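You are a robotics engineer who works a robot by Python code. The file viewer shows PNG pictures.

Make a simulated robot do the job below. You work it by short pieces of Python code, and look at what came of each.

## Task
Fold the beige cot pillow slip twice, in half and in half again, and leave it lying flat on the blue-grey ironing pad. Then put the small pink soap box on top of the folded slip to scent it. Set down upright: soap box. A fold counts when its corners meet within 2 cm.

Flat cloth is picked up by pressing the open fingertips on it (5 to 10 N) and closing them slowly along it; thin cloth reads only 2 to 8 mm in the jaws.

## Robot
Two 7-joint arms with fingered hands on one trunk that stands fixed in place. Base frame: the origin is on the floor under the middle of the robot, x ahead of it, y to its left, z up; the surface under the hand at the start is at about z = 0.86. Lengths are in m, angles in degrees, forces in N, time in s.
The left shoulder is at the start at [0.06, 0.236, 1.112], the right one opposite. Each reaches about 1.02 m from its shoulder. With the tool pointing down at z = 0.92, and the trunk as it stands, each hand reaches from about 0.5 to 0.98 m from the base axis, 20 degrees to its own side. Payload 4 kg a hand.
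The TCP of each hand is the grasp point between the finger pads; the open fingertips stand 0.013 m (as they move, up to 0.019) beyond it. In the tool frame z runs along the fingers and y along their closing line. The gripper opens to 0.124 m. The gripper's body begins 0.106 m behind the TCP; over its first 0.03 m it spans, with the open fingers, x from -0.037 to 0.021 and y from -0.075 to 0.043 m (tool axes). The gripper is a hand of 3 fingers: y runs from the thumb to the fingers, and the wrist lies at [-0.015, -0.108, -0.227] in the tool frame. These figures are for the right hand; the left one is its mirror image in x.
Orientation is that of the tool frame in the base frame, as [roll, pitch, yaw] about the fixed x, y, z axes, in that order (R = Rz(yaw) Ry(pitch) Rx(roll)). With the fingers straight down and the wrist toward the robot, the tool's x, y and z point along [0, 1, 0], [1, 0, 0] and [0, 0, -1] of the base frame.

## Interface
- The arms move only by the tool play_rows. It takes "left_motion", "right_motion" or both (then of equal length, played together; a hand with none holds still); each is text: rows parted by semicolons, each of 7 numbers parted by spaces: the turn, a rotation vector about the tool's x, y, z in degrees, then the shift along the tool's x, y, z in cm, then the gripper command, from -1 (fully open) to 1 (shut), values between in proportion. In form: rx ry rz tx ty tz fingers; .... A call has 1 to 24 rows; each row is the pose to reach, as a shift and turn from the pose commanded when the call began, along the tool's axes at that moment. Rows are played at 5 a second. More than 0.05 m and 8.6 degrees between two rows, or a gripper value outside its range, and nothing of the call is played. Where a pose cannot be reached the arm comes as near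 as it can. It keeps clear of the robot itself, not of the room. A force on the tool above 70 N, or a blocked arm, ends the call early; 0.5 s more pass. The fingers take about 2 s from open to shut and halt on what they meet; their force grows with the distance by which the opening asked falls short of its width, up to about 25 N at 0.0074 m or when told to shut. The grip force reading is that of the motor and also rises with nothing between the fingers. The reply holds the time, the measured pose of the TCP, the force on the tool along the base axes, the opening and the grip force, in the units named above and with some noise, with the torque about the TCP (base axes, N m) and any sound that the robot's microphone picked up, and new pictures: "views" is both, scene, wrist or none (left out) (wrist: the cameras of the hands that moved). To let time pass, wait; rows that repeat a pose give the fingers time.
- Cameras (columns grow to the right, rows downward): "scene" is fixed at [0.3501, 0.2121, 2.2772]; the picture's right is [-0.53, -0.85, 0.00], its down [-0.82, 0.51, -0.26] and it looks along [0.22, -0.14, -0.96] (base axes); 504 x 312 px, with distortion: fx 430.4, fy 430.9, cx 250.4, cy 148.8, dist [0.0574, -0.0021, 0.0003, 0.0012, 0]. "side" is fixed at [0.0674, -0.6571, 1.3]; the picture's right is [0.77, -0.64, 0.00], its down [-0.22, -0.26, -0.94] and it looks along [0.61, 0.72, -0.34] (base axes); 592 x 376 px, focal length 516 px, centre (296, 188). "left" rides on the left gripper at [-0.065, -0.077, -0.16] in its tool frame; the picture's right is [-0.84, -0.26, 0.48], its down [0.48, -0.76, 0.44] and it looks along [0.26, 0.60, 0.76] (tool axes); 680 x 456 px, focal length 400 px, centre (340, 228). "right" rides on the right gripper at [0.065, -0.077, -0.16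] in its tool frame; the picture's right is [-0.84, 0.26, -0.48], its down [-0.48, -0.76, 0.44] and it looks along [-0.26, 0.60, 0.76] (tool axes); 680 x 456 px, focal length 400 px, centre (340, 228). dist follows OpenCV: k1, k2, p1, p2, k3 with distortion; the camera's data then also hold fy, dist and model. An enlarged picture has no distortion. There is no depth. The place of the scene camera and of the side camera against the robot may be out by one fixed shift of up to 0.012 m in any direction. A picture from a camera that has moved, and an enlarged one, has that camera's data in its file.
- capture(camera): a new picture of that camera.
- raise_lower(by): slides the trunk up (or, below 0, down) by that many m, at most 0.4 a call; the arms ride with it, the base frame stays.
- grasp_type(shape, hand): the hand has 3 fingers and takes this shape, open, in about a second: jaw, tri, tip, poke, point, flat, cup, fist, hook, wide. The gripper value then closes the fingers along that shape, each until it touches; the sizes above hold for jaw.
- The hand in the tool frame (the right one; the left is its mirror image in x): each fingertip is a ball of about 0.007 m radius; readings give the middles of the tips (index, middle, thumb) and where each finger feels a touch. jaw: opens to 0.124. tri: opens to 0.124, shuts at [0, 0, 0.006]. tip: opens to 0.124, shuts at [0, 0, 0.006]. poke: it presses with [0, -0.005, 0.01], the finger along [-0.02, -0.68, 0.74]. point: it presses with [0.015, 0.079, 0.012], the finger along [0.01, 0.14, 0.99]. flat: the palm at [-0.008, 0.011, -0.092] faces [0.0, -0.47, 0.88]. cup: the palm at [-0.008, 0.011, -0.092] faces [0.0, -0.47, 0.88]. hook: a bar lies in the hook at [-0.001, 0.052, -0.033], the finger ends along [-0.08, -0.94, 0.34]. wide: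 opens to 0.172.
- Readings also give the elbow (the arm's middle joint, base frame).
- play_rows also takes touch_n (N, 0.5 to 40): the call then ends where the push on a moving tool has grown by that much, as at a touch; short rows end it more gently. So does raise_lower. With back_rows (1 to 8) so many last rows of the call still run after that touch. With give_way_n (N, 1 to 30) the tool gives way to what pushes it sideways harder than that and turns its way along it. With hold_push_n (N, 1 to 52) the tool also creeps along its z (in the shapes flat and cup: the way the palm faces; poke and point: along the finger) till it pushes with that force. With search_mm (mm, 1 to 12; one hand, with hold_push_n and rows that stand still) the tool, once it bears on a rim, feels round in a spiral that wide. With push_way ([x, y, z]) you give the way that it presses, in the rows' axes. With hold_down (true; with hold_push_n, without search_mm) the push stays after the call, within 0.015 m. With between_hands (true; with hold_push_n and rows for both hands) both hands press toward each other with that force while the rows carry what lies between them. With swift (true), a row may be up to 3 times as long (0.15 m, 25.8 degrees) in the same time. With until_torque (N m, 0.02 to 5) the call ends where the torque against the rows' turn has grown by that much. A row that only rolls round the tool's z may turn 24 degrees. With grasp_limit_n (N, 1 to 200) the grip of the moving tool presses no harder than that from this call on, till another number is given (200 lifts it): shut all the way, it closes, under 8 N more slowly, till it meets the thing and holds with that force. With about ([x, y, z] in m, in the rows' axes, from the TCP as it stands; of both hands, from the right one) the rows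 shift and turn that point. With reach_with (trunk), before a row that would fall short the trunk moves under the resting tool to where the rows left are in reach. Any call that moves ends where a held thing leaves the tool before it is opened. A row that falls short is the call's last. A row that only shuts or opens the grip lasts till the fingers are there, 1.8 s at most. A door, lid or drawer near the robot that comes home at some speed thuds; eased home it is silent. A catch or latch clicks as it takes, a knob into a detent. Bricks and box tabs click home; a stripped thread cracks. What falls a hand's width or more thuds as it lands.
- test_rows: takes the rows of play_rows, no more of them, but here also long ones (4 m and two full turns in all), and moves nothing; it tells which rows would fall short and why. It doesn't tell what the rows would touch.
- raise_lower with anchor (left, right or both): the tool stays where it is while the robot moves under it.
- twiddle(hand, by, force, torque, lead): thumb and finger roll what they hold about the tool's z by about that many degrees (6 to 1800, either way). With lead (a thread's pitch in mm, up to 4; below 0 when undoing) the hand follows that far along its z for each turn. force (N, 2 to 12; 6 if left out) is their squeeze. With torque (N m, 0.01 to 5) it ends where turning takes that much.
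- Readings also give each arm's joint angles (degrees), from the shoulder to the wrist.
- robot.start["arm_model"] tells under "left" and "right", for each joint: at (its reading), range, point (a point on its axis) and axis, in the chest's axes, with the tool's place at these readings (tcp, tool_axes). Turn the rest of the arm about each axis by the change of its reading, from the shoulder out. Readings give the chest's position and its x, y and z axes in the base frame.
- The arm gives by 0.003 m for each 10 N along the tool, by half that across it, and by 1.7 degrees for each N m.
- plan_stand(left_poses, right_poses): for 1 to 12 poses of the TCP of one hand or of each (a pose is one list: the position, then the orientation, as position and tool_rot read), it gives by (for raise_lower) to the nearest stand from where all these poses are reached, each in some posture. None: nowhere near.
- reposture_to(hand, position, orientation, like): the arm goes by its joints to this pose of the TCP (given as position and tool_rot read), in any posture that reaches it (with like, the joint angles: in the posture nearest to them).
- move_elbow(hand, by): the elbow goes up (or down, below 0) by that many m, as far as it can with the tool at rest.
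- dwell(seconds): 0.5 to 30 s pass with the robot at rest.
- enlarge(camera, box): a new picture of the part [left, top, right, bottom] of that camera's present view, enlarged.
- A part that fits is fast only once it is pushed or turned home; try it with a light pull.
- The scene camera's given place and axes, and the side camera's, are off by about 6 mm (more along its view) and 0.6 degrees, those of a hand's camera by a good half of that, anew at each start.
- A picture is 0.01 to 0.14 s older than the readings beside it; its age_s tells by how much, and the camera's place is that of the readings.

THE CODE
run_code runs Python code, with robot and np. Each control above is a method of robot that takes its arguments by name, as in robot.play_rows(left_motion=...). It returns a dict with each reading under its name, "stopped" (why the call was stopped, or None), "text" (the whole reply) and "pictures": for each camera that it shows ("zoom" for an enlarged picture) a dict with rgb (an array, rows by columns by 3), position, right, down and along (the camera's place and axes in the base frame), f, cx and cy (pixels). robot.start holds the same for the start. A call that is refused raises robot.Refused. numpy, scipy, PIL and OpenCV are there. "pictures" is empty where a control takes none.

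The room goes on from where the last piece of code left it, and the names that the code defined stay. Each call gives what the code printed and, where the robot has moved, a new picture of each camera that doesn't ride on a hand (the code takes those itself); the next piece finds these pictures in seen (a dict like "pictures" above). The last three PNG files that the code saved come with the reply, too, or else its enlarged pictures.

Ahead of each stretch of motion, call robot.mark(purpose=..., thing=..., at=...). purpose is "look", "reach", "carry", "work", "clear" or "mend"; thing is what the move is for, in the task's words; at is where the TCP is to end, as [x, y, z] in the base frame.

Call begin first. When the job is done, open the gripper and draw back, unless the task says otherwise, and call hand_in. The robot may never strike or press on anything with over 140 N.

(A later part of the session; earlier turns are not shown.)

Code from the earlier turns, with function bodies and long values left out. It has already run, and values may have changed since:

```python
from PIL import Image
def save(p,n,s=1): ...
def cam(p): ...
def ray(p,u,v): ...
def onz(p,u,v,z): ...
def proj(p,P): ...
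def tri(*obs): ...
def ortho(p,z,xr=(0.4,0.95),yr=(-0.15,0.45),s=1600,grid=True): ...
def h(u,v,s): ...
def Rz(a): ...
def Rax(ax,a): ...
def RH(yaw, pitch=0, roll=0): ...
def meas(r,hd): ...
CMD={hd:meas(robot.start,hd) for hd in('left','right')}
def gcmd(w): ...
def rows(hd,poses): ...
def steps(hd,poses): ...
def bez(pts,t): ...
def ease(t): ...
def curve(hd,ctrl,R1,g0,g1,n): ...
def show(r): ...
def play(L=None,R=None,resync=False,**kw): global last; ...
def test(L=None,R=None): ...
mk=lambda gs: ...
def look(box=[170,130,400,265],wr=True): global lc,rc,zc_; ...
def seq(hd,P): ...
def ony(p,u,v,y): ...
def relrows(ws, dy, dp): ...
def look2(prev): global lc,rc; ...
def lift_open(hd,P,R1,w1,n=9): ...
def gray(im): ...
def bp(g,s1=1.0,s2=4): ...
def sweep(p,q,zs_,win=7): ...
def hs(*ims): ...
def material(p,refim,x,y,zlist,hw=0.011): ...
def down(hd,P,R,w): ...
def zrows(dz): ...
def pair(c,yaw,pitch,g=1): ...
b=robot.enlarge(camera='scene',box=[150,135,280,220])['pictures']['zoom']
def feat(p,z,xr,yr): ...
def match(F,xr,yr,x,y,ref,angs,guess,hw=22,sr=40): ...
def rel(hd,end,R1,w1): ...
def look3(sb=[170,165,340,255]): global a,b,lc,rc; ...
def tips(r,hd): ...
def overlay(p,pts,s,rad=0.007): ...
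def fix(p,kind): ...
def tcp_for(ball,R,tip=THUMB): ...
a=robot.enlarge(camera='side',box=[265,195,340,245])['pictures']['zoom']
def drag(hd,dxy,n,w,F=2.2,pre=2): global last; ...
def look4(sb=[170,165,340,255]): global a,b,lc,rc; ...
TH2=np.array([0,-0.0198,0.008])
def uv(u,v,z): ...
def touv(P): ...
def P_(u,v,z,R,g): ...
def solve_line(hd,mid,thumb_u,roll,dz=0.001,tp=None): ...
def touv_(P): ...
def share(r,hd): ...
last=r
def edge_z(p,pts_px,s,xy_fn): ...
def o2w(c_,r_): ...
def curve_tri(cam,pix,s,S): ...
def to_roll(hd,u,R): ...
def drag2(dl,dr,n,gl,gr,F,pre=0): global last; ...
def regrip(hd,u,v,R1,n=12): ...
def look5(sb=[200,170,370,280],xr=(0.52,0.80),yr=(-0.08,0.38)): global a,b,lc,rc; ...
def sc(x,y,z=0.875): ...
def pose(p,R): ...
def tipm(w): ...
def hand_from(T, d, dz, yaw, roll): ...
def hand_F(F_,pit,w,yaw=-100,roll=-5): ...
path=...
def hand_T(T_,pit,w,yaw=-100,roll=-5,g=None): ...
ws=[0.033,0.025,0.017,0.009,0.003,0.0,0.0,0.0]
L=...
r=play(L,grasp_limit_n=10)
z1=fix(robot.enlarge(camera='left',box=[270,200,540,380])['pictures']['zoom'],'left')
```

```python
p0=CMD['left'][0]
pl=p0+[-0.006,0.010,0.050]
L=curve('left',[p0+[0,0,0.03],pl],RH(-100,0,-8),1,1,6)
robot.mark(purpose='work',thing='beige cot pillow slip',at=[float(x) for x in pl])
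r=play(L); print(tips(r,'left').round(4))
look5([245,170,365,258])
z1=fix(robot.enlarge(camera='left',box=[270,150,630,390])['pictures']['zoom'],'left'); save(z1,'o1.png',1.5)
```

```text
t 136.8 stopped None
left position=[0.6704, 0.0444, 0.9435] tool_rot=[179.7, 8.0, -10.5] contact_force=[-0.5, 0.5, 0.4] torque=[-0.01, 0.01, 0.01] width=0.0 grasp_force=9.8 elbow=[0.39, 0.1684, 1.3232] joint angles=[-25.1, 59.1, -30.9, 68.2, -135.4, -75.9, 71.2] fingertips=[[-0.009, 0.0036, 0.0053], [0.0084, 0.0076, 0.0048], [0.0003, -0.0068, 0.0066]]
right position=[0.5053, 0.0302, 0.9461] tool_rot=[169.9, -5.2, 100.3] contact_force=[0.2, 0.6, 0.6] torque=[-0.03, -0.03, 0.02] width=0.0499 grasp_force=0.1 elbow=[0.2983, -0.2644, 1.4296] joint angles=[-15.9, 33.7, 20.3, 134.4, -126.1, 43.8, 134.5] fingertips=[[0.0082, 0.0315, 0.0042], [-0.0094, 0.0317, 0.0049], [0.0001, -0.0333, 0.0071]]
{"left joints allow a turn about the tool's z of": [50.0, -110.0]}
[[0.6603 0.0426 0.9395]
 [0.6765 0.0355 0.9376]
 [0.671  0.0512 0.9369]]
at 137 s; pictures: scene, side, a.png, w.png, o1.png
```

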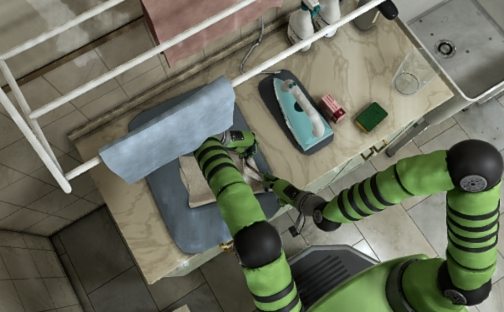

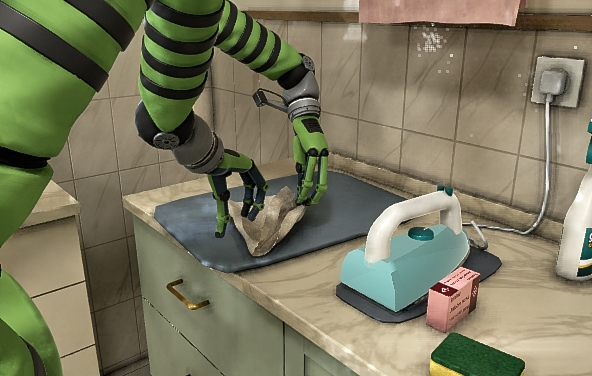

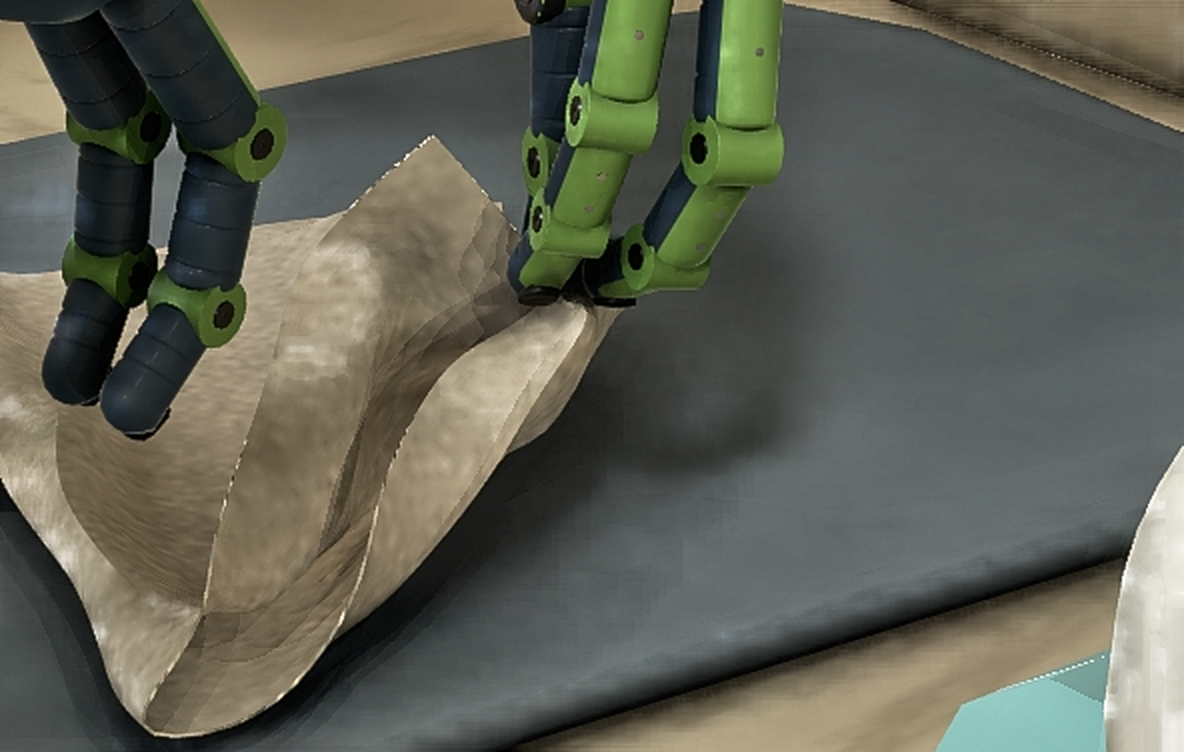

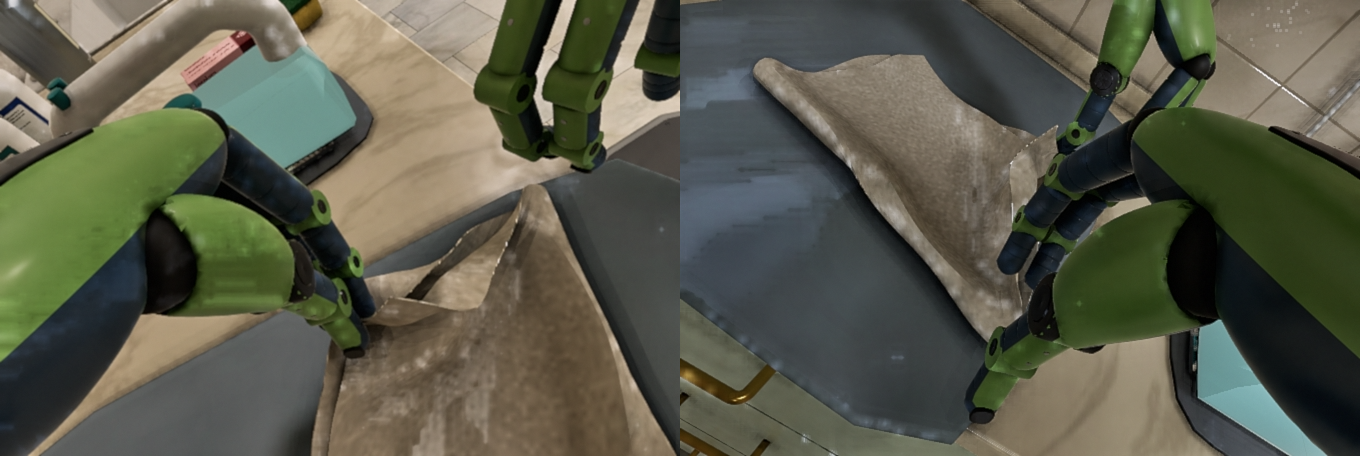

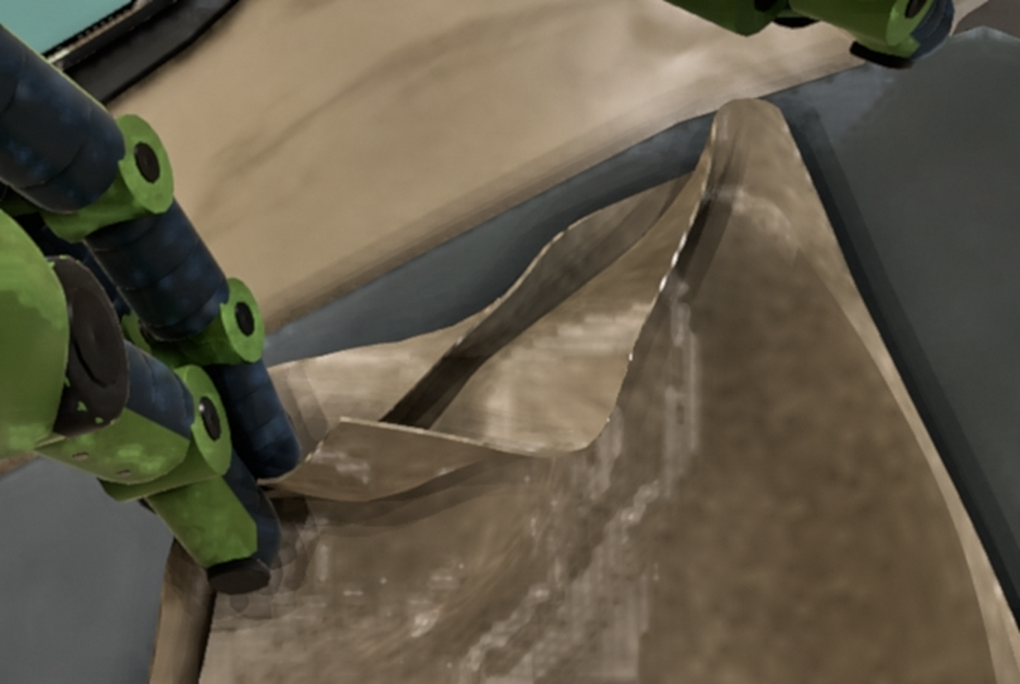

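```python
CMD['right']=meas(last,'right')
p0=CMD['left'][0]; q0=CMD['right'][0]
RRs=RH(25,25,8); pr=tcp_for([0.686,0.226,0.889],RRs,TH2); print(pr)
R=curve('right',[q0+[0,0.10,0.0],pr+[-0.07,-0.01,0.045],pr+[0,0,0.03],pr],RRs,gcmd(0.05),gcmd(0.024),12)
pl=np.array([0.668,0.058,0.945])
L=curve('left',[pl],RH(-100,-5,-8),1,1,6); L+=[L[-1]]*6
test(L,R)
for p,R_,g in R[2::3]: print(p.round(3),(p+R_@[-0.015,-0.108,-0.227]).round(3),(p+R_@[0.065,-0.077,-0.16]).round(3))
p,R_,g=L[-1]; print('left wrist',(p+R_@[0.015,-0.108,-0.227]).round(3),'cam',(p+R_@[-0.065,-0.077,-0.16]).round(3))
```

```text
[0.70011804 0.230185   0.90446631]
L steps [0.003 1.019]
R steps [0.04  2.057]
every row is in reach
left fingertips at the last pose, as now bent (base frame): [[0.658, 0.056, 0.94], [0.675, 0.05, 0.937], [0.67, 0.065, 0.937]]
right fingertips at the last pose, as now bent (base frame): [[0.726, 0.25, 0.912], [0.733, 0.235, 0.91], [0.675, 0.222, 0.882]]
[0.53  0.107 0.946] [0.386 0.036 1.14 ] [0.411 0.13  1.091]
[0.613 0.189 0.942] [0.461 0.102 1.123] [0.483 0.199 1.078]
[0.684 0.226 0.925] [0.526 0.121 1.092] [0.544 0.221 1.052]
[0.7   0.23  0.904] [0.54  0.115 1.061] [0.555 0.216 1.025]
left wrist [0.73  0.136 1.176] cam [0.638 0.127 1.119]
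at 137 s; pictures: scene, side
```

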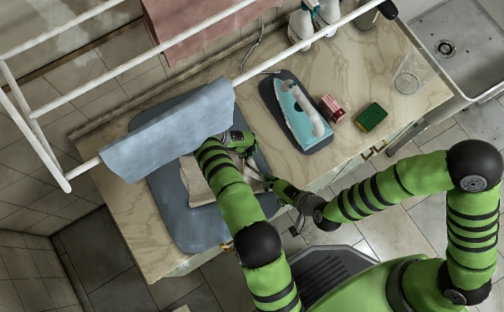

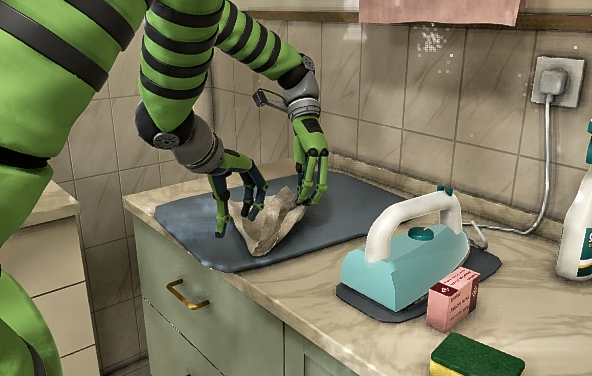

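```python
robot.mark(purpose='mend',thing='beige cot pillow slip',at=[float(x) for x in pr+[-0.031,0.016,-0.007]])
r=play(L,R); print(tips(r,'right').round(4))
r=drag('right',[-0.031,0.016],8,0.024,F=2.2,pre=5)
look5([200,160,350,255])
Image.fromarray(ortho(b,0.873,(0.52,0.82),(-0.04,0.33),2400)).save('o1.png')
```

```text
t 139.8 stopped None
left position=[0.6687, 0.0578, 0.9444] tool_rot=[-175.4, 8.3, -10.7] contact_force=[-0.5, 0.1, 0.4] torque=[0.03, 0.0, -0.01] width=0.0 grasp_force=10.1 elbow=[0.3887, 0.1603, 1.3247] joint angles=[-27.2, 59.1, -33.2, 68.6, -138.5, -75.6, 72.3] fingertips=[[-0.009, 0.0036, 0.0053], [0.0084, 0.0076, 0.0048], [0.0003, -0.0068, 0.0066]]
right position=[0.6997, 0.2321, 0.9034] tool_rot=[155.3, -7.7, 114.9] contact_force=[-0.7, -0.2, 0.3] torque=[0.03, 0.01, 0.0] width=0.0249 grasp_force=0.0 elbow=[0.4101, -0.1599, 1.284] joint angles=[-18.4, 65.0, 20.8, 91.0, -147.1, 36.6, 129.6] fingertips=[[0.0085, 0.0187, 0.0049], [-0.0096, 0.0188, 0.0046], [-0.0002, -0.0203, 0.0081]]
{"left joints allow a turn about the tool's z of": [50.0, -90.0], "right joints allow a turn about the tool's z of": [140.0, -40.0]}
[[0.7136 0.2473 0.9079]
 [0.7211 0.231  0.9058]
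 [0.6852 0.2275 0.8877]]
t 142.9 stopped None
left position=[0.6687, 0.0578, 0.9443] tool_rot=[-175.4, 8.3, -10.7] contact_force=[-0.3, -0.2, -0.6] torque=[0.0, 0.02, 0.0] width=0.0 grasp_force=10.3 elbow=[0.3887, 0.1603, 1.3247] joint angles=[-27.2, 59.1, -33.2, 68.5, -138.5, -75.6, 72.3] fingertips=[[-0.009, 0.0036, 0.0053], [0.0084, 0.0076, 0.0048], [0.0003, -0.0068, 0.0066]]
right position=[0.6709, 0.2459, 0.8957] tool_rot=[155.4, -7.9, 114.9] contact_force=[1.0, -0.8, 3.1] torque=[-0.03, -0.03, 0.0] width=0.023 grasp_force=0.1 elbow=[0.4111, -0.151, 1.2801] joint angles=[-19.5, 65.6, 22.3, 94.1, -147.1, 41.0, 130.6] fingertips=[[0.0085, 0.0187, 0.0049], [-0.0096, 0.0188, 0.0046], [0.0002, -0.0192, 0.0078]]
{"right joints allow a turn about the tool's z of": [130.0, -70.0]}
[[0.6848 0.2611 0.9002]
 [0.6924 0.2448 0.898 ]
 [0.6571 0.242  0.8808]]
at 143 s; pictures: scene, side, a.png, w.png, o1.png
```

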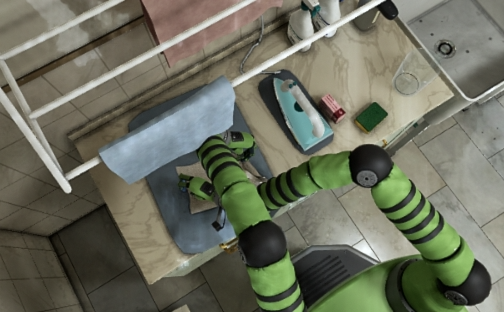

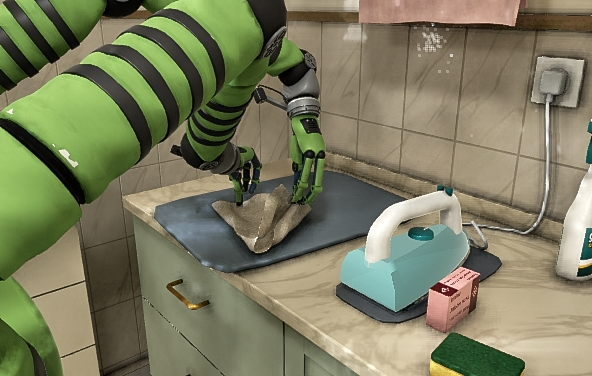

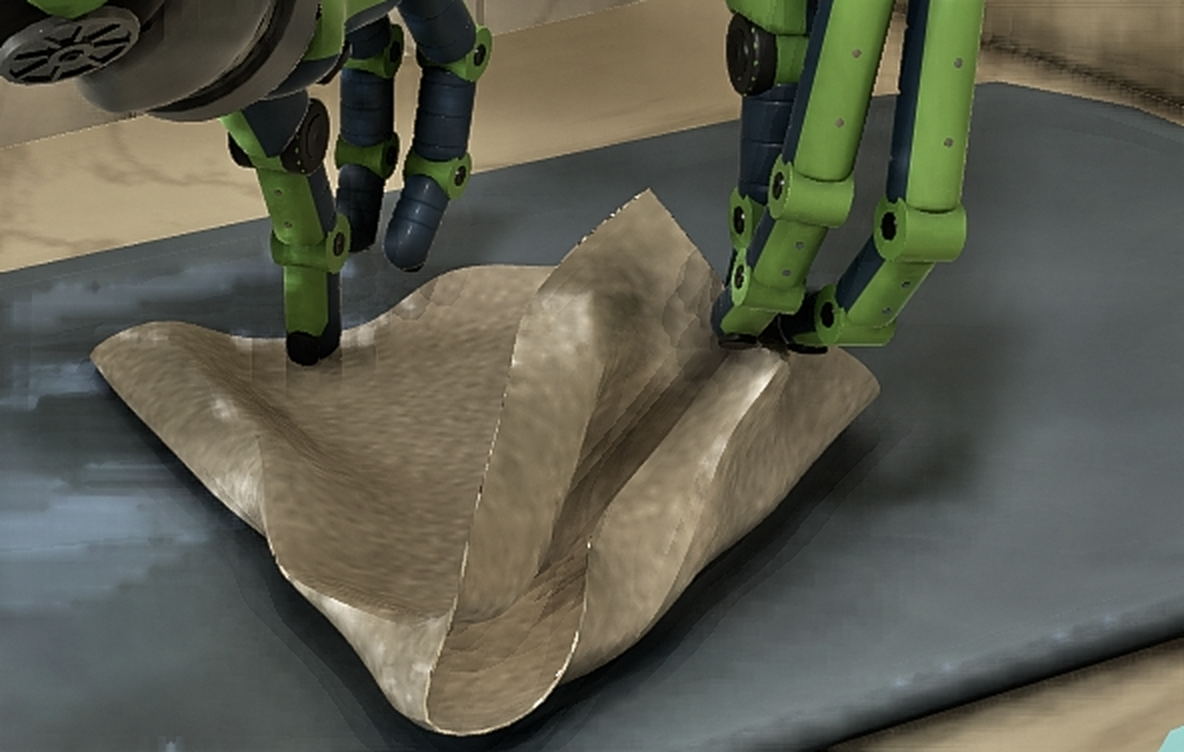

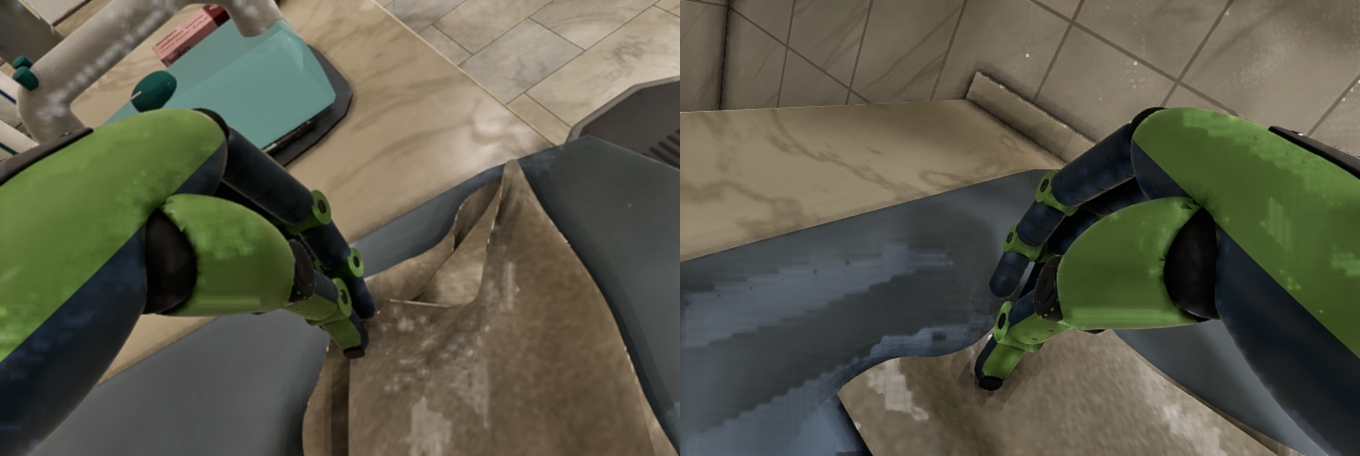

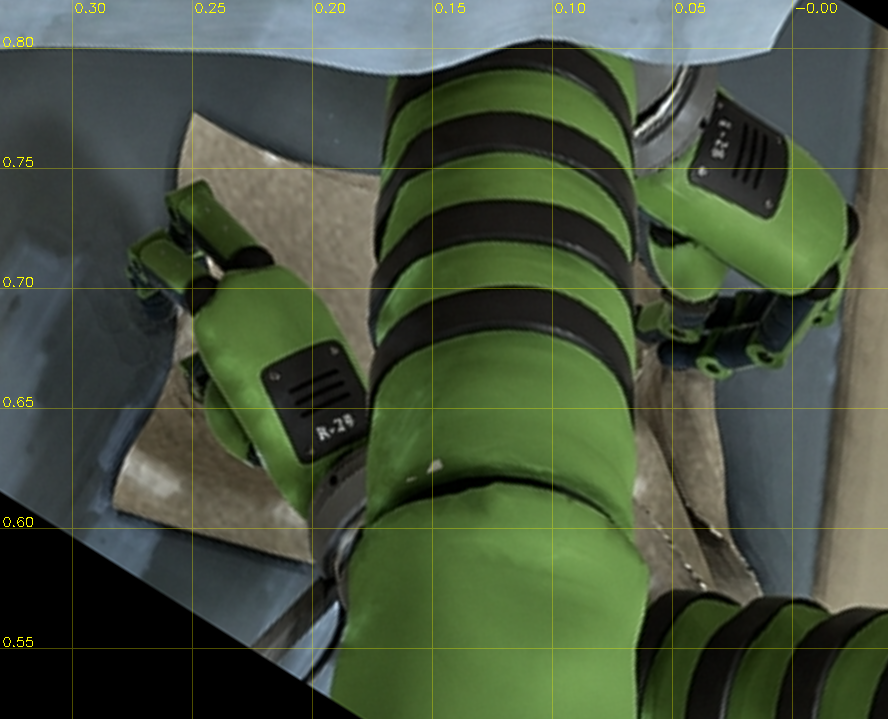

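```python
r=drag('right',[-0.007,0.0],3,0.024,F=2.2,pre=1)
p0=CMD['left'][0]; q0=CMD['right'][0]
RRn=RH(65,5,-12); pr=np.array([0.548,0.050,0.962])
R=curve('right',[q0+[0,0,0.05],[0.56,0.19,0.965],[0.53,0.09,0.97],pr],RRn,gcmd(0.024),gcmd(0.07),12)
pl=np.array([0.668,0.066,0.968])
L=[(p0,CMD['left'][1],1)]*5+curve('left',[pl],RH(-100,0,-10),1,1,7)
test(L,R)
```

```text
t 144.4 stopped None
left position=[0.6687, 0.0577, 0.9443] tool_rot=[-175.4, 8.3, -10.7] contact_force=[0.2, -0.1, 0.2] torque=[-0.02, -0.04, -0.03] width=0.0 grasp_force=10.6 elbow=[0.3887, 0.1603, 1.3247] joint angles=[-27.2, 59.1, -33.2, 68.5, -138.5, -75.6, 72.3] fingertips=[[-0.009, 0.0036, 0.0053], [0.0084, 0.0076, 0.0048], [0.0003, -0.0068, 0.0066]]
right position=[0.663, 0.2446, 0.8967] tool_rot=[155.2, -7.9, 114.9] contact_force=[0.9, -1.0, 3.0] torque=[0.0, 0.05, 0.01] width=0.0242 grasp_force=0.0 elbow=[0.4093, -0.1499, 1.2839] joint angles=[-19.5, 65.3, 22.7, 95.4, -147.2, 42.1, 131.0] fingertips=[[0.0085, 0.0187, 0.0049], [-0.0096, 0.0188, 0.0046], [0.0005, -0.0199, 0.0082]]
{"right joints allow a turn about the tool's z of": [130.0, -80.0]}
[[0.6769 0.2598 0.9012]
 [0.6844 0.2435 0.8991]
 [0.6486 0.2409 0.8811]]
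L steps [0.004 0.958]
R steps [0.033 4.971]
every row is in reach
left fingertips at the last pose, as now bent (base frame): [[0.658, 0.064, 0.963], [0.675, 0.058, 0.96], [0.669, 0.073, 0.96]]
right fingertips at the last pose, as now bent (base frame): [[0.549, 0.073, 0.955], [0.564, 0.066, 0.959], [0.541, 0.034, 0.951]]
at 145 s; pictures: scene, side
```

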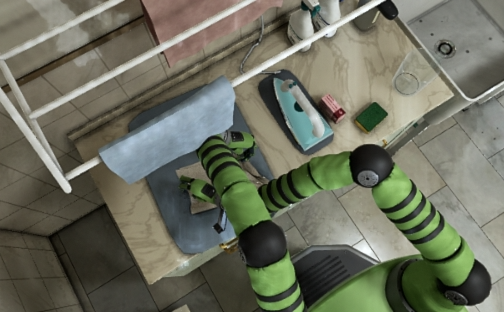

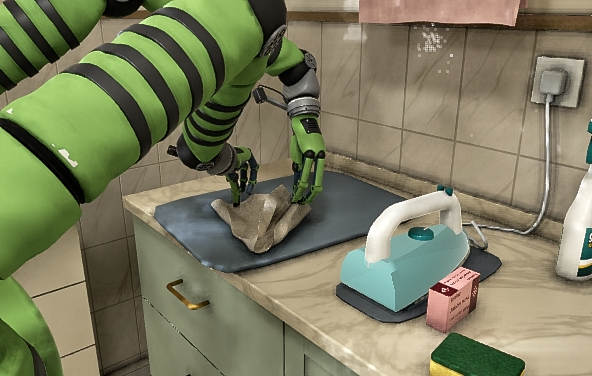

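```python
robot.mark(purpose='reach',thing='beige cot pillow slip',at=[float(x) for x in pr])
r=play(L,R); print(tips(r,'right').round(4))
look5([200,160,350,262])
Image.fromarray(ortho(b,0.873,(0.50,0.82),(-0.04,0.33),2400)).save('o1.png')
```

```text
t 148.3 stopped None
left position=[0.667, 0.0661, 0.9657] tool_rot=[179.7, 10.1, -10.5] contact_force=[-0.8, -0.8, 0.0] torque=[0.0, 0.0, 0.01] width=0.0 grasp_force=9.9 elbow=[0.3932, 0.1796, 1.3267] joint angles=[-24.3, 58.0, -32.0, 66.2, -136.6, -80.7, 72.8] fingertips=[[-0.009, 0.0036, 0.0053], [0.0084, 0.0076, 0.0048], [0.0003, -0.0068, 0.0066]]
right position=[0.5462, 0.0514, 0.9607] tool_rot=[175.2, 12.3, 155.1] contact_force=[-0.3, -0.5, -0.5] torque=[-0.03, 0.04, -0.03] width=0.0694 grasp_force=0.1 elbow=[0.2955, -0.2706, 1.431] joint angles=[-16.9, 32.9, 10.9, 121.2, -142.1, 4.4, 91.5] fingertips=[[0.0081, 0.0428, 0.0055], [-0.0093, 0.0415, 0.0053], [-0.0009, -0.0429, 0.0064]]
{"left joints allow a turn about the tool's z of": [50.0, -110.0], "right joints allow a turn about the tool's z of": [190.0, -130.0]}
[[0.5575 0.0937 0.9571]
 [0.5724 0.0853 0.9609]
 [0.5311 0.0118 0.9512]]
at 148 s; pictures: scene, side, a.png, w.png, o1.png
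```

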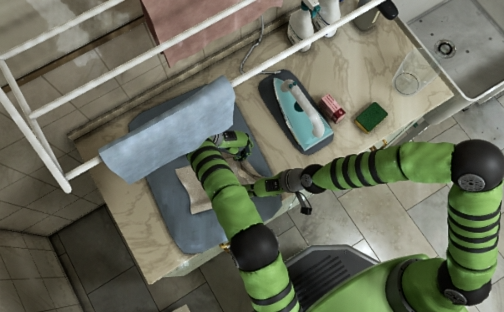

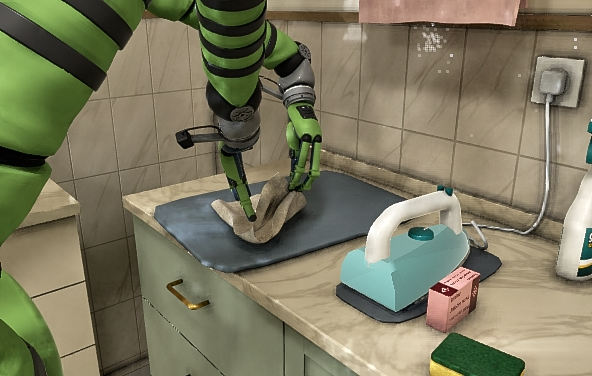

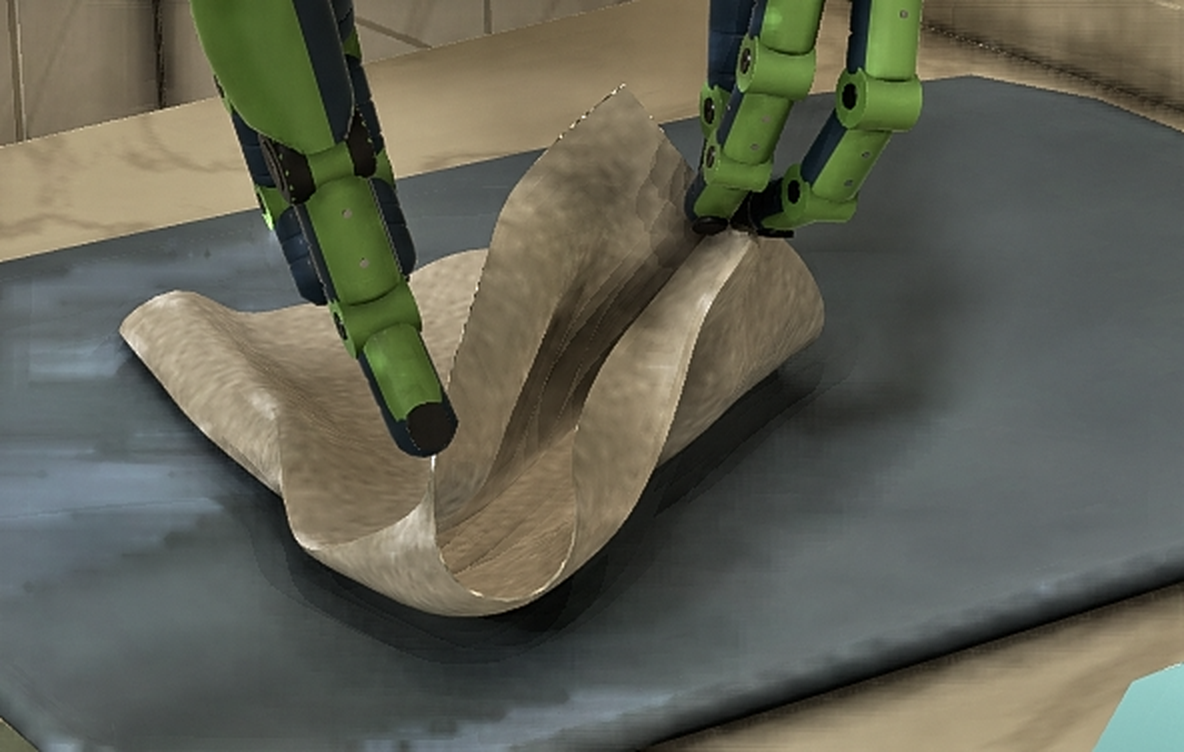

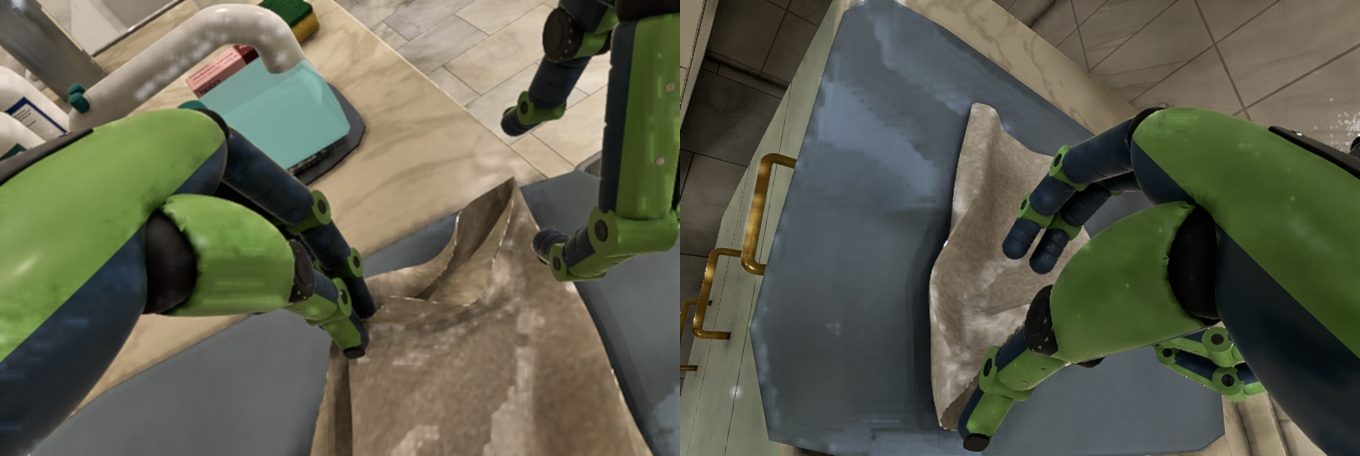

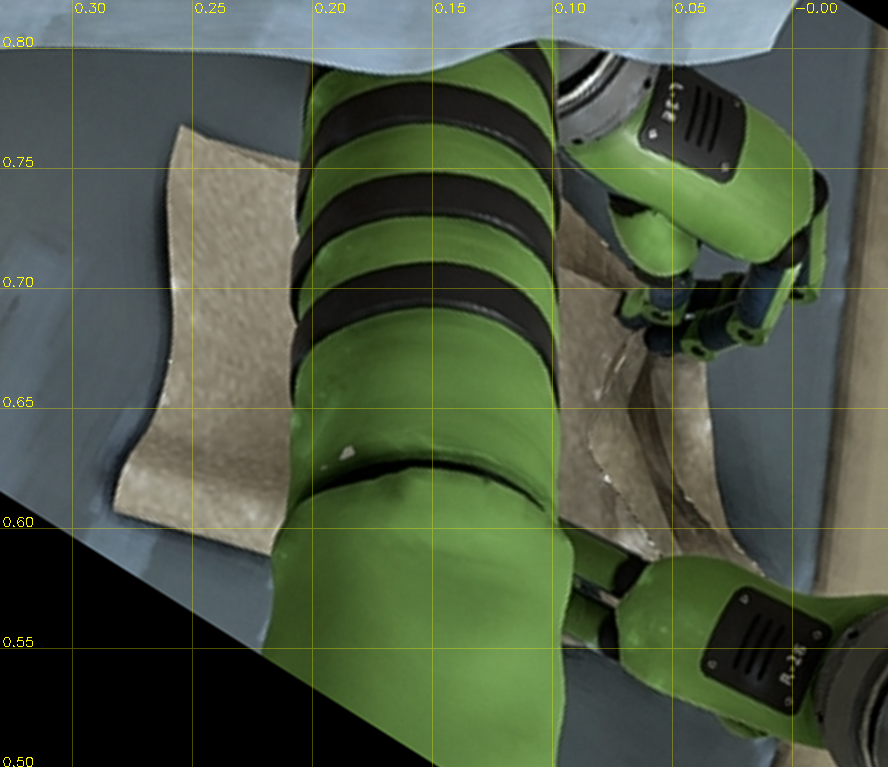

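```python
z1=fix(robot.enlarge(camera='left',box=[350,160,590,320])['pictures']['zoom'],'left'); save(z1,'z1.png',1.5)
z2=fix(robot.enlarge(camera='right',box=[200,300,380,456])['pictures']['zoom'],'right'); save(z2,'z2.png',1.5)
print(z1['rgb'].shape,z2['rgb'].shape)
```

```text
(456, 680, 3) (456, 680, 3)
at 148 s; pictures: z1.png, z2.png
```

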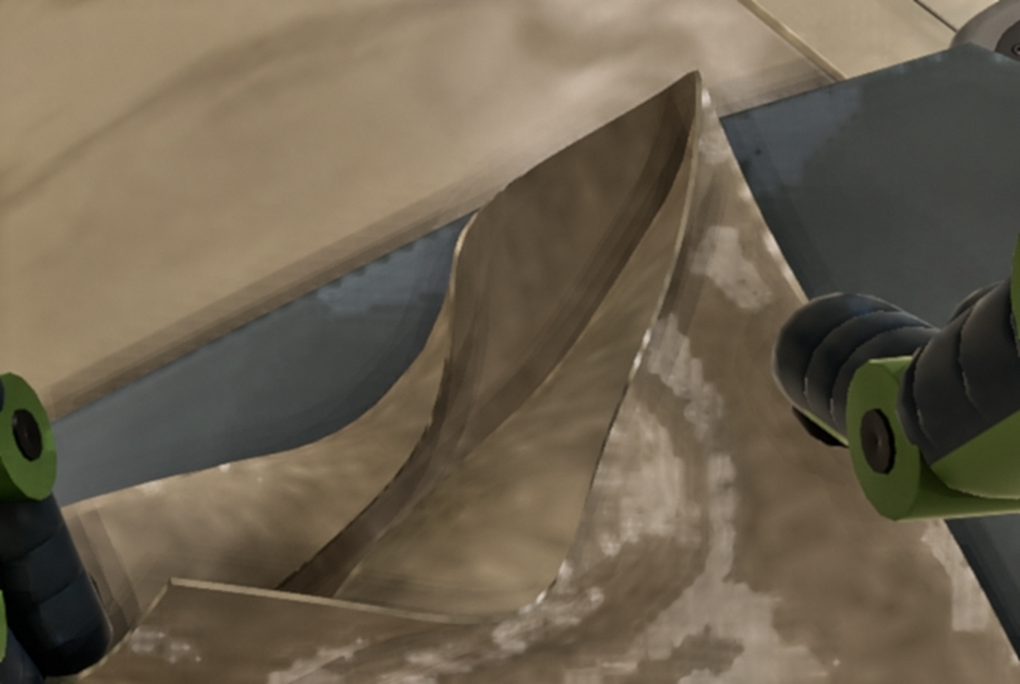

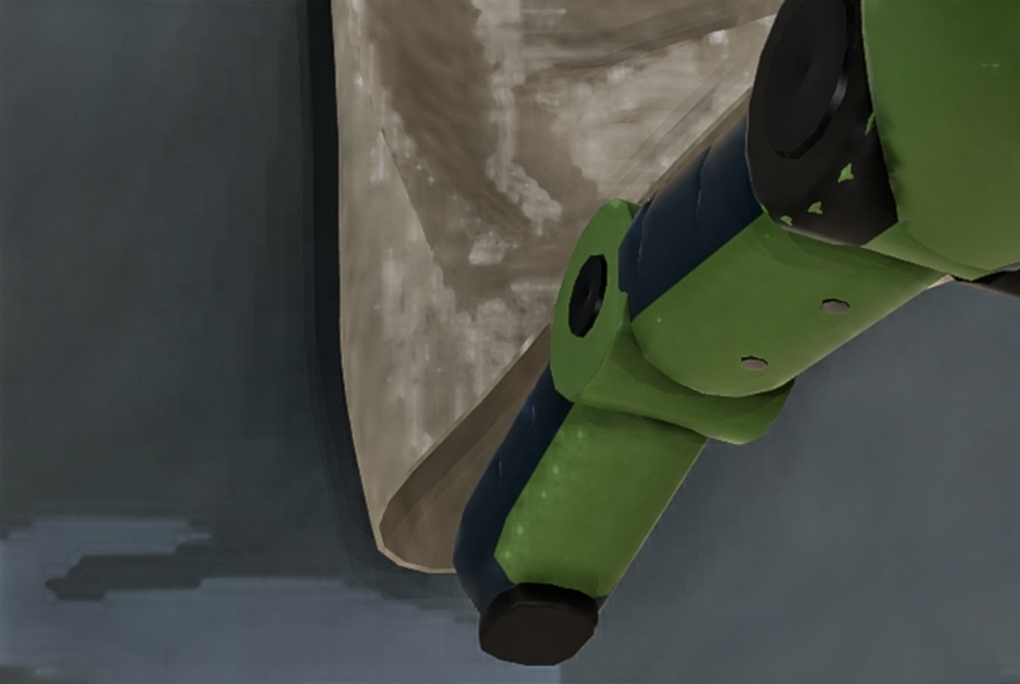

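```python
def dens(P,n=30):
    P=np.array(P,float); return np.vstack([np.linspace(P[i],P[i+1],n,endpoint=False) for i in range(len(P)-1)]+[P[-1:]])
def match(p1,s1,pts,p2,s2,poly):
    Q=dens(poly); out=[]
    for u,v in pts:
        best=min((tri((p1,*h(u,v,s1)),(p2,*h(q[0],q[1],s2))) for q in Q),key=lambda t:t[1][0])
        print((u,v),best[0].round(4),best[1][0]); out.append(best[0])
    return np.array(out)
print('T'); Te=match(z1,1.5,[(172,580),(380,612),(500,620),(555,580),(600,460),(645,340),(680,250),(697,150),(697,72)],a,2,[(623,86),(560,137),(512,192),(490,250),(468,325),(450,385),(435,460),(435,530),(447,570),(470,595)])
print('B'); Be=match(z1,1.5,[(697,72),(620,120),(540,165),(470,218),(453,270),(443,370),(410,455),(340,530),(280,585)],a,2,[(447,570),(470,595),(500,600),(545,590),(572,545),(574,480),(577,428),(598,370),(650,295),(700,235)])
for nm,E in(('T',Te),('B',Be)): print(nm,np.cumsum(np.linalg.norm(np.diff(E,axis=0),axis=1)).round(3))
```

```text
T
(172, 580) [0.645  0.0828 0.9933] 0.0
(380, 612) [0.6301 0.0905 0.9806] 0.0
(500, 620) [0.6201 0.0935 0.9705] 0.0
(555, 580) [0.6124 0.0909 0.9647] 0.0
(600, 460) [0.5993 0.0806 0.9589] 0.0
(645, 340) [0.5834 0.0673 0.9491] 0.0
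(680, 250) [0.5694 0.0558 0.9404] 0.0
(697, 150) [0.5557 0.042  0.9344] 0.0
(697, 72) [0.5482 0.0327 0.9356] 0.0
B
(697, 72) [0.5374 0.0176 0.9115] 0.0014
(620, 120) [0.5462 0.0134 0.9032] 0.0
(540, 165) [0.5595 0.0114 0.9009] 0.0001
(470, 218) [0.5755 0.0163 0.907 ] 0.0
(453, 270) [0.5859 0.0287 0.918 ] 0.0
(443, 370) [0.5967 0.0418 0.9191] 0.0
(410, 455) [0.6088 0.0527 0.9249] 0.0
(340, 530) [0.6231 0.0601 0.933 ] 0.0
(280, 585) [0.6334 0.0641 0.9375] 0.0001
T [0.021 0.036 0.046 0.063 0.086 0.106 0.127 0.139]
B [0.013 0.026 0.044 0.064 0.081 0.098 0.116 0.128]
at 148 s; pictures: none, as the robot has not moved
```

```python
RRg=RH(97,30,-16); w=0.074
pr=np.array([0.572,0.000,0.886])-RRg@tipm(w)[1]
print(pr,'fingers',(pr+RRg@tipm(w)[0]).round(4),'wrist',(pr+RRg@[-0.015,-0.108,-0.227]).round(3))
q0=CMD['right'][0]
R=curve('right',[q0+[0,-0.022,-0.003],pr+[-0.004,-0.008,0.025],pr],RRg,gcmd(0.07),gcmd(w),9)
for p,R_,g in R: print((p+R_@tipm(w)[1]).round(3),(p+R_@tipm(w)[0]).round(3))
test(R=R)
```

```text
[0.55977504 0.03398461 0.91387197] fingers [0.55   0.0736 0.931 ] wrist [ 0.56  -0.175  1.055]
[0.534 0.004 0.949] [0.565 0.086 0.962]
[ 0.537 -0.001  0.944] [0.563 0.082 0.961]
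[ 0.542 -0.006  0.938] [0.56  0.078 0.96 ]
[ 0.548 -0.009  0.93 ] [0.558 0.075 0.957]
[ 0.554 -0.01   0.921] [0.556 0.073 0.952]
[ 0.56  -0.009  0.911] [0.554 0.072 0.947]
[ 0.565 -0.006  0.901] [0.553 0.072 0.941]
[ 0.569 -0.003  0.892] [0.551 0.073 0.935]
[0.572 0.    0.886] [0.55  0.074 0.931]
R steps [0.008 6.251]
every row is in reach
right fingertips at the last pose, as now bent (base frame): [[0.542, 0.073, 0.926], [0.558, 0.075, 0.931], [0.571, 0.003, 0.887]]
at 148 s; pictures: scene, side
```

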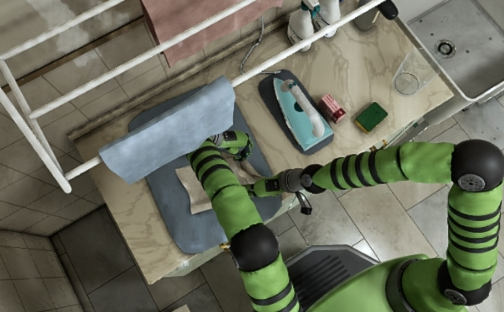

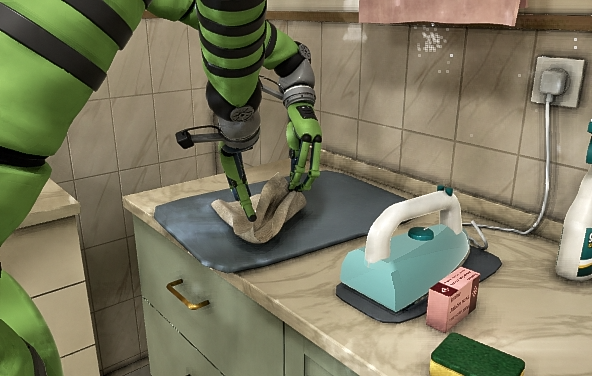

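```python
RRg=RH(88,30,-16)
pr=np.array([0.571,0.000,0.886])-RRg@tipm(w)[1]
print(pr,'fingers',(pr+RRg@tipm(w)[0]).round(4),'wrist',(pr+RRg@[-0.015,-0.108,-0.227]).round(3))
R=curve('right',[q0+[0,-0.022,-0.003],pr+[-0.004,-0.008,0.025],pr],RRg,gcmd(0.07),gcmd(w),8)
robot.mark(purpose='reach',thing='beige cot pillow slip',at=[float(x) for x in pr])
r=play(R=R); print(tips(r,'right').round(4))
look5([215,180,325,255])
z1=fix(robot.enlarge(camera='left',box=[380,130,620,290])['pictures']['zoom'],'left'); save(z1,'o1.png',1.5)
```

```text
[0.56424191 0.03547861 0.91387197] fingers [0.5607 0.0761 0.931 ] wrist [ 0.532 -0.171  1.055]
t 150.5 stopped None
left position=[0.6682, 0.0655, 0.9662] tool_rot=[179.8, 10.1, -10.4] contact_force=[-0.1, 0.2, 0.9] torque=[0.02, 0.02, 0.02] width=0.0 grasp_force=9.7 elbow=[0.3921, 0.1774, 1.328] joint angles=[-24.3, 58.0, -32.0, 66.5, -136.5, -80.4, 72.6] fingertips=[[-0.009, 0.0036, 0.0053], [0.0084, 0.0076, 0.0048], [0.0003, -0.0068, 0.0066]]
right position=[0.5643, 0.0398, 0.9115] tool_rot=[150.1, 16.3, 178.0] contact_force=[0.4, 0.5, -0.5] torque=[-0.02, -0.01, -0.01] width=0.0743 grasp_force=0.0 elbow=[0.3702, -0.4604, 1.2275] joint angles=[33.6, 58.9, 49.4, 115.7, -145.8, -12.9, 41.1] fingertips=[[0.0076, 0.0425, 0.0051], [-0.0085, 0.0443, 0.0048], [-0.0008, -0.0451, 0.0062]]
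{"right joints allow a turn about the tool's z of": [130.0, -260.0]}
[[0.5537 0.0796 0.9255]
 [0.5689 0.0805 0.9311]
 [0.5716 0.0035 0.885 ]]
at 151 s; pictures: scene, side, a.png, w.png, o1.png
```

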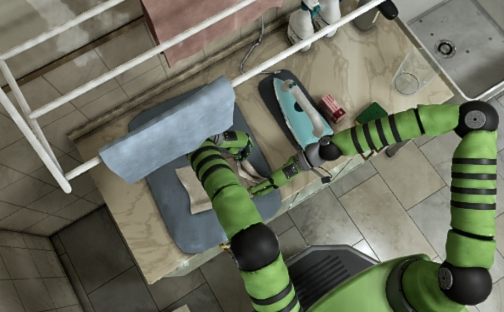

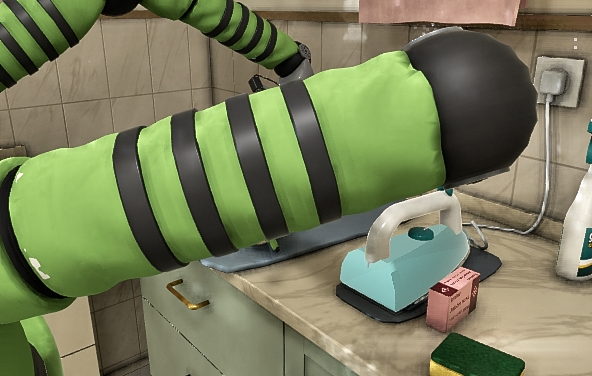

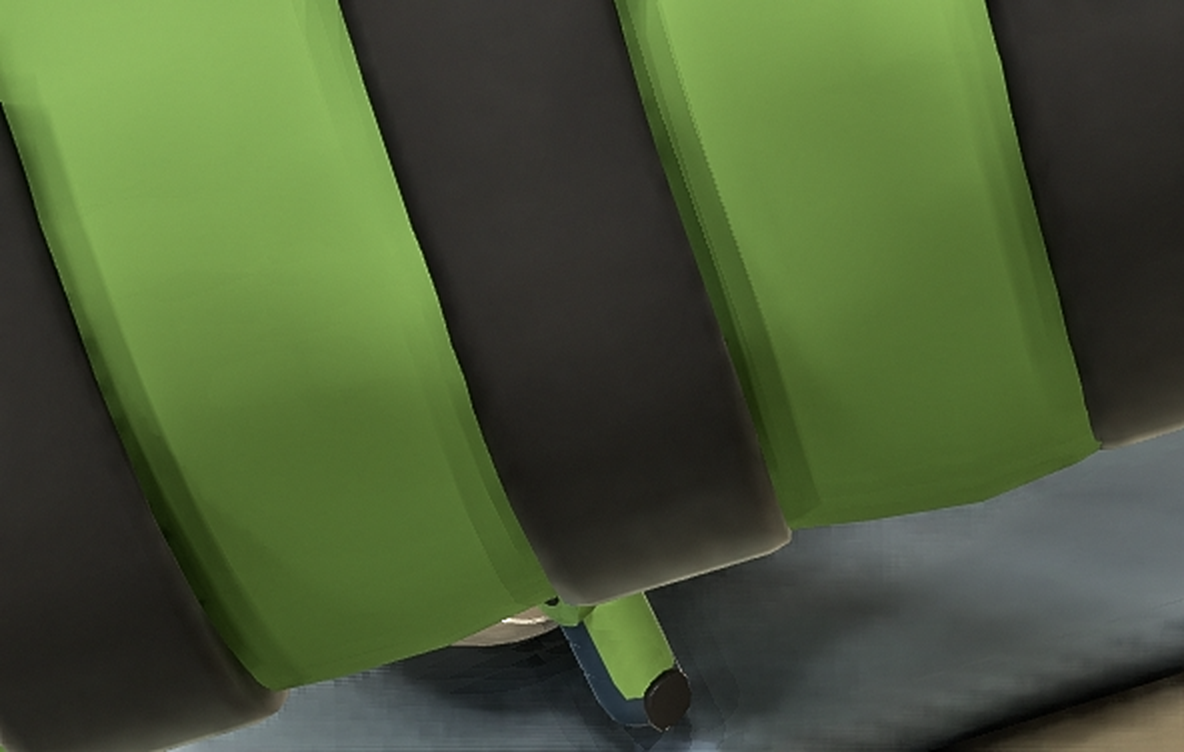

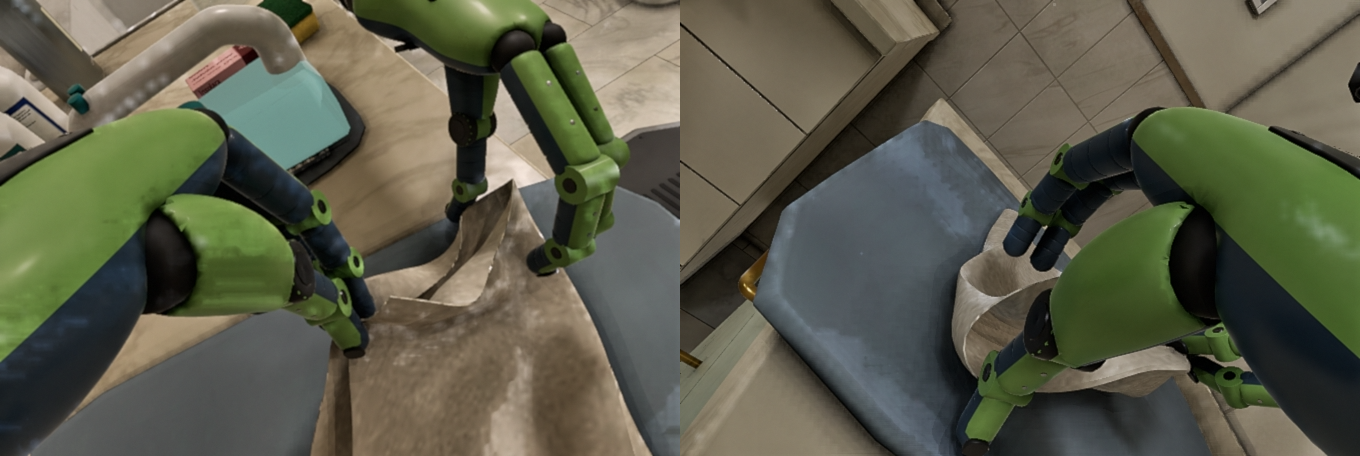

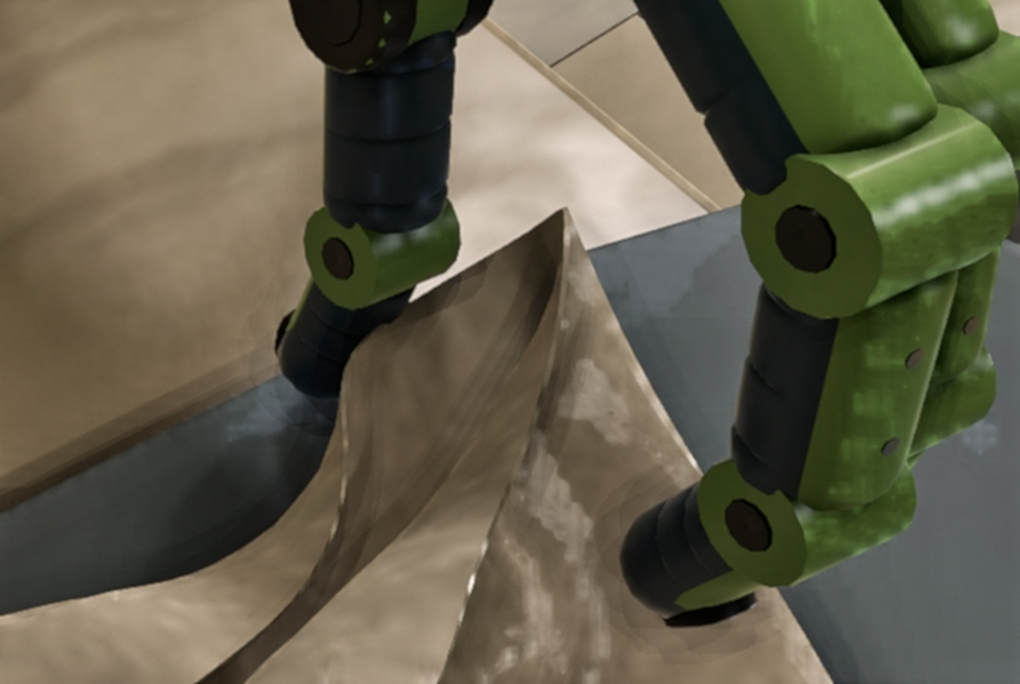

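```python
CMD['right']=meas(last,'right'); q0=CMD['right'][0]
ws=[0.062,0.050,0.038,0.026,0.014,0.004,0,0,0]
R=[(q0+np.array([0.001,-0.002,-0.005])*min(1,(i+1)/6),RRg,gcmd(w_)) for i,w_ in enumerate(ws)]
robot.mark(purpose='reach',thing='beige cot pillow slip',at=[float(x) for x in R[-1][0]])
r=play(R=R,grasp_limit_n=10); print(tips(r,'right').round(4))
lc=fix(robot.capture(camera='left')['pictures']['left'],'left'); rc=fix(robot.capture(camera='right')['pictures']['right'],'right')
z1=fix(robot.enlarge(camera='left',box=[340,130,640,350])['pictures']['zoom'],'left'); save(z1,'z1.png',1.5)
z2=fix(robot.enlarge(camera='right',box=[220,220,580,456])['pictures']['zoom'],'right'); save(z2,'z2.png',1.5)
```

```text
t 154.4 stopped None
left position=[0.6682, 0.0655, 0.9661] tool_rot=[179.8, 10.1, -10.4] contact_force=[-0.9, 1.2, -0.4] torque=[0.01, 0.02, 0.0] width=0.0 grasp_force=9.7 elbow=[0.3921, 0.1774, 1.328] joint angles=[-24.3, 58.0, -32.0, 66.5, -136.5, -80.5, 72.7] fingertips=[[-0.009, 0.0036, 0.0053], [0.0084, 0.0076, 0.0048], [0.0003, -0.0068, 0.0066]]
right position=[0.5643, 0.0351, 0.9065] tool_rot=[149.8, 15.9, 177.9] contact_force=[0.7, -0.1, 0.5] torque=[-0.04, -0.01, 0.02] width=0.0 grasp_force=10.1 elbow=[0.3731, -0.4553, 1.2336] joint angles=[32.4, 57.9, 46.6, 115.2, -138.1, -15.1, 34.1] fingertips=[[0.0079, 0.0059, 0.0066], [-0.0084, 0.0073, 0.0063], [-0.0014, -0.009, 0.0075]]
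{'left_mean force': [-0.13, -0.11, -0.35], 'right_mean force': [0.03, 0.08, -0.23], "right joints allow a turn about the tool's z of": [170.0, -250.0]}
[[0.5578 0.0438 0.9017]
 [0.5732 0.0443 0.9071]
 [0.5685 0.0309 0.8963]]
at 155 s; pictures: scene, side, z1.png, z2.png
```

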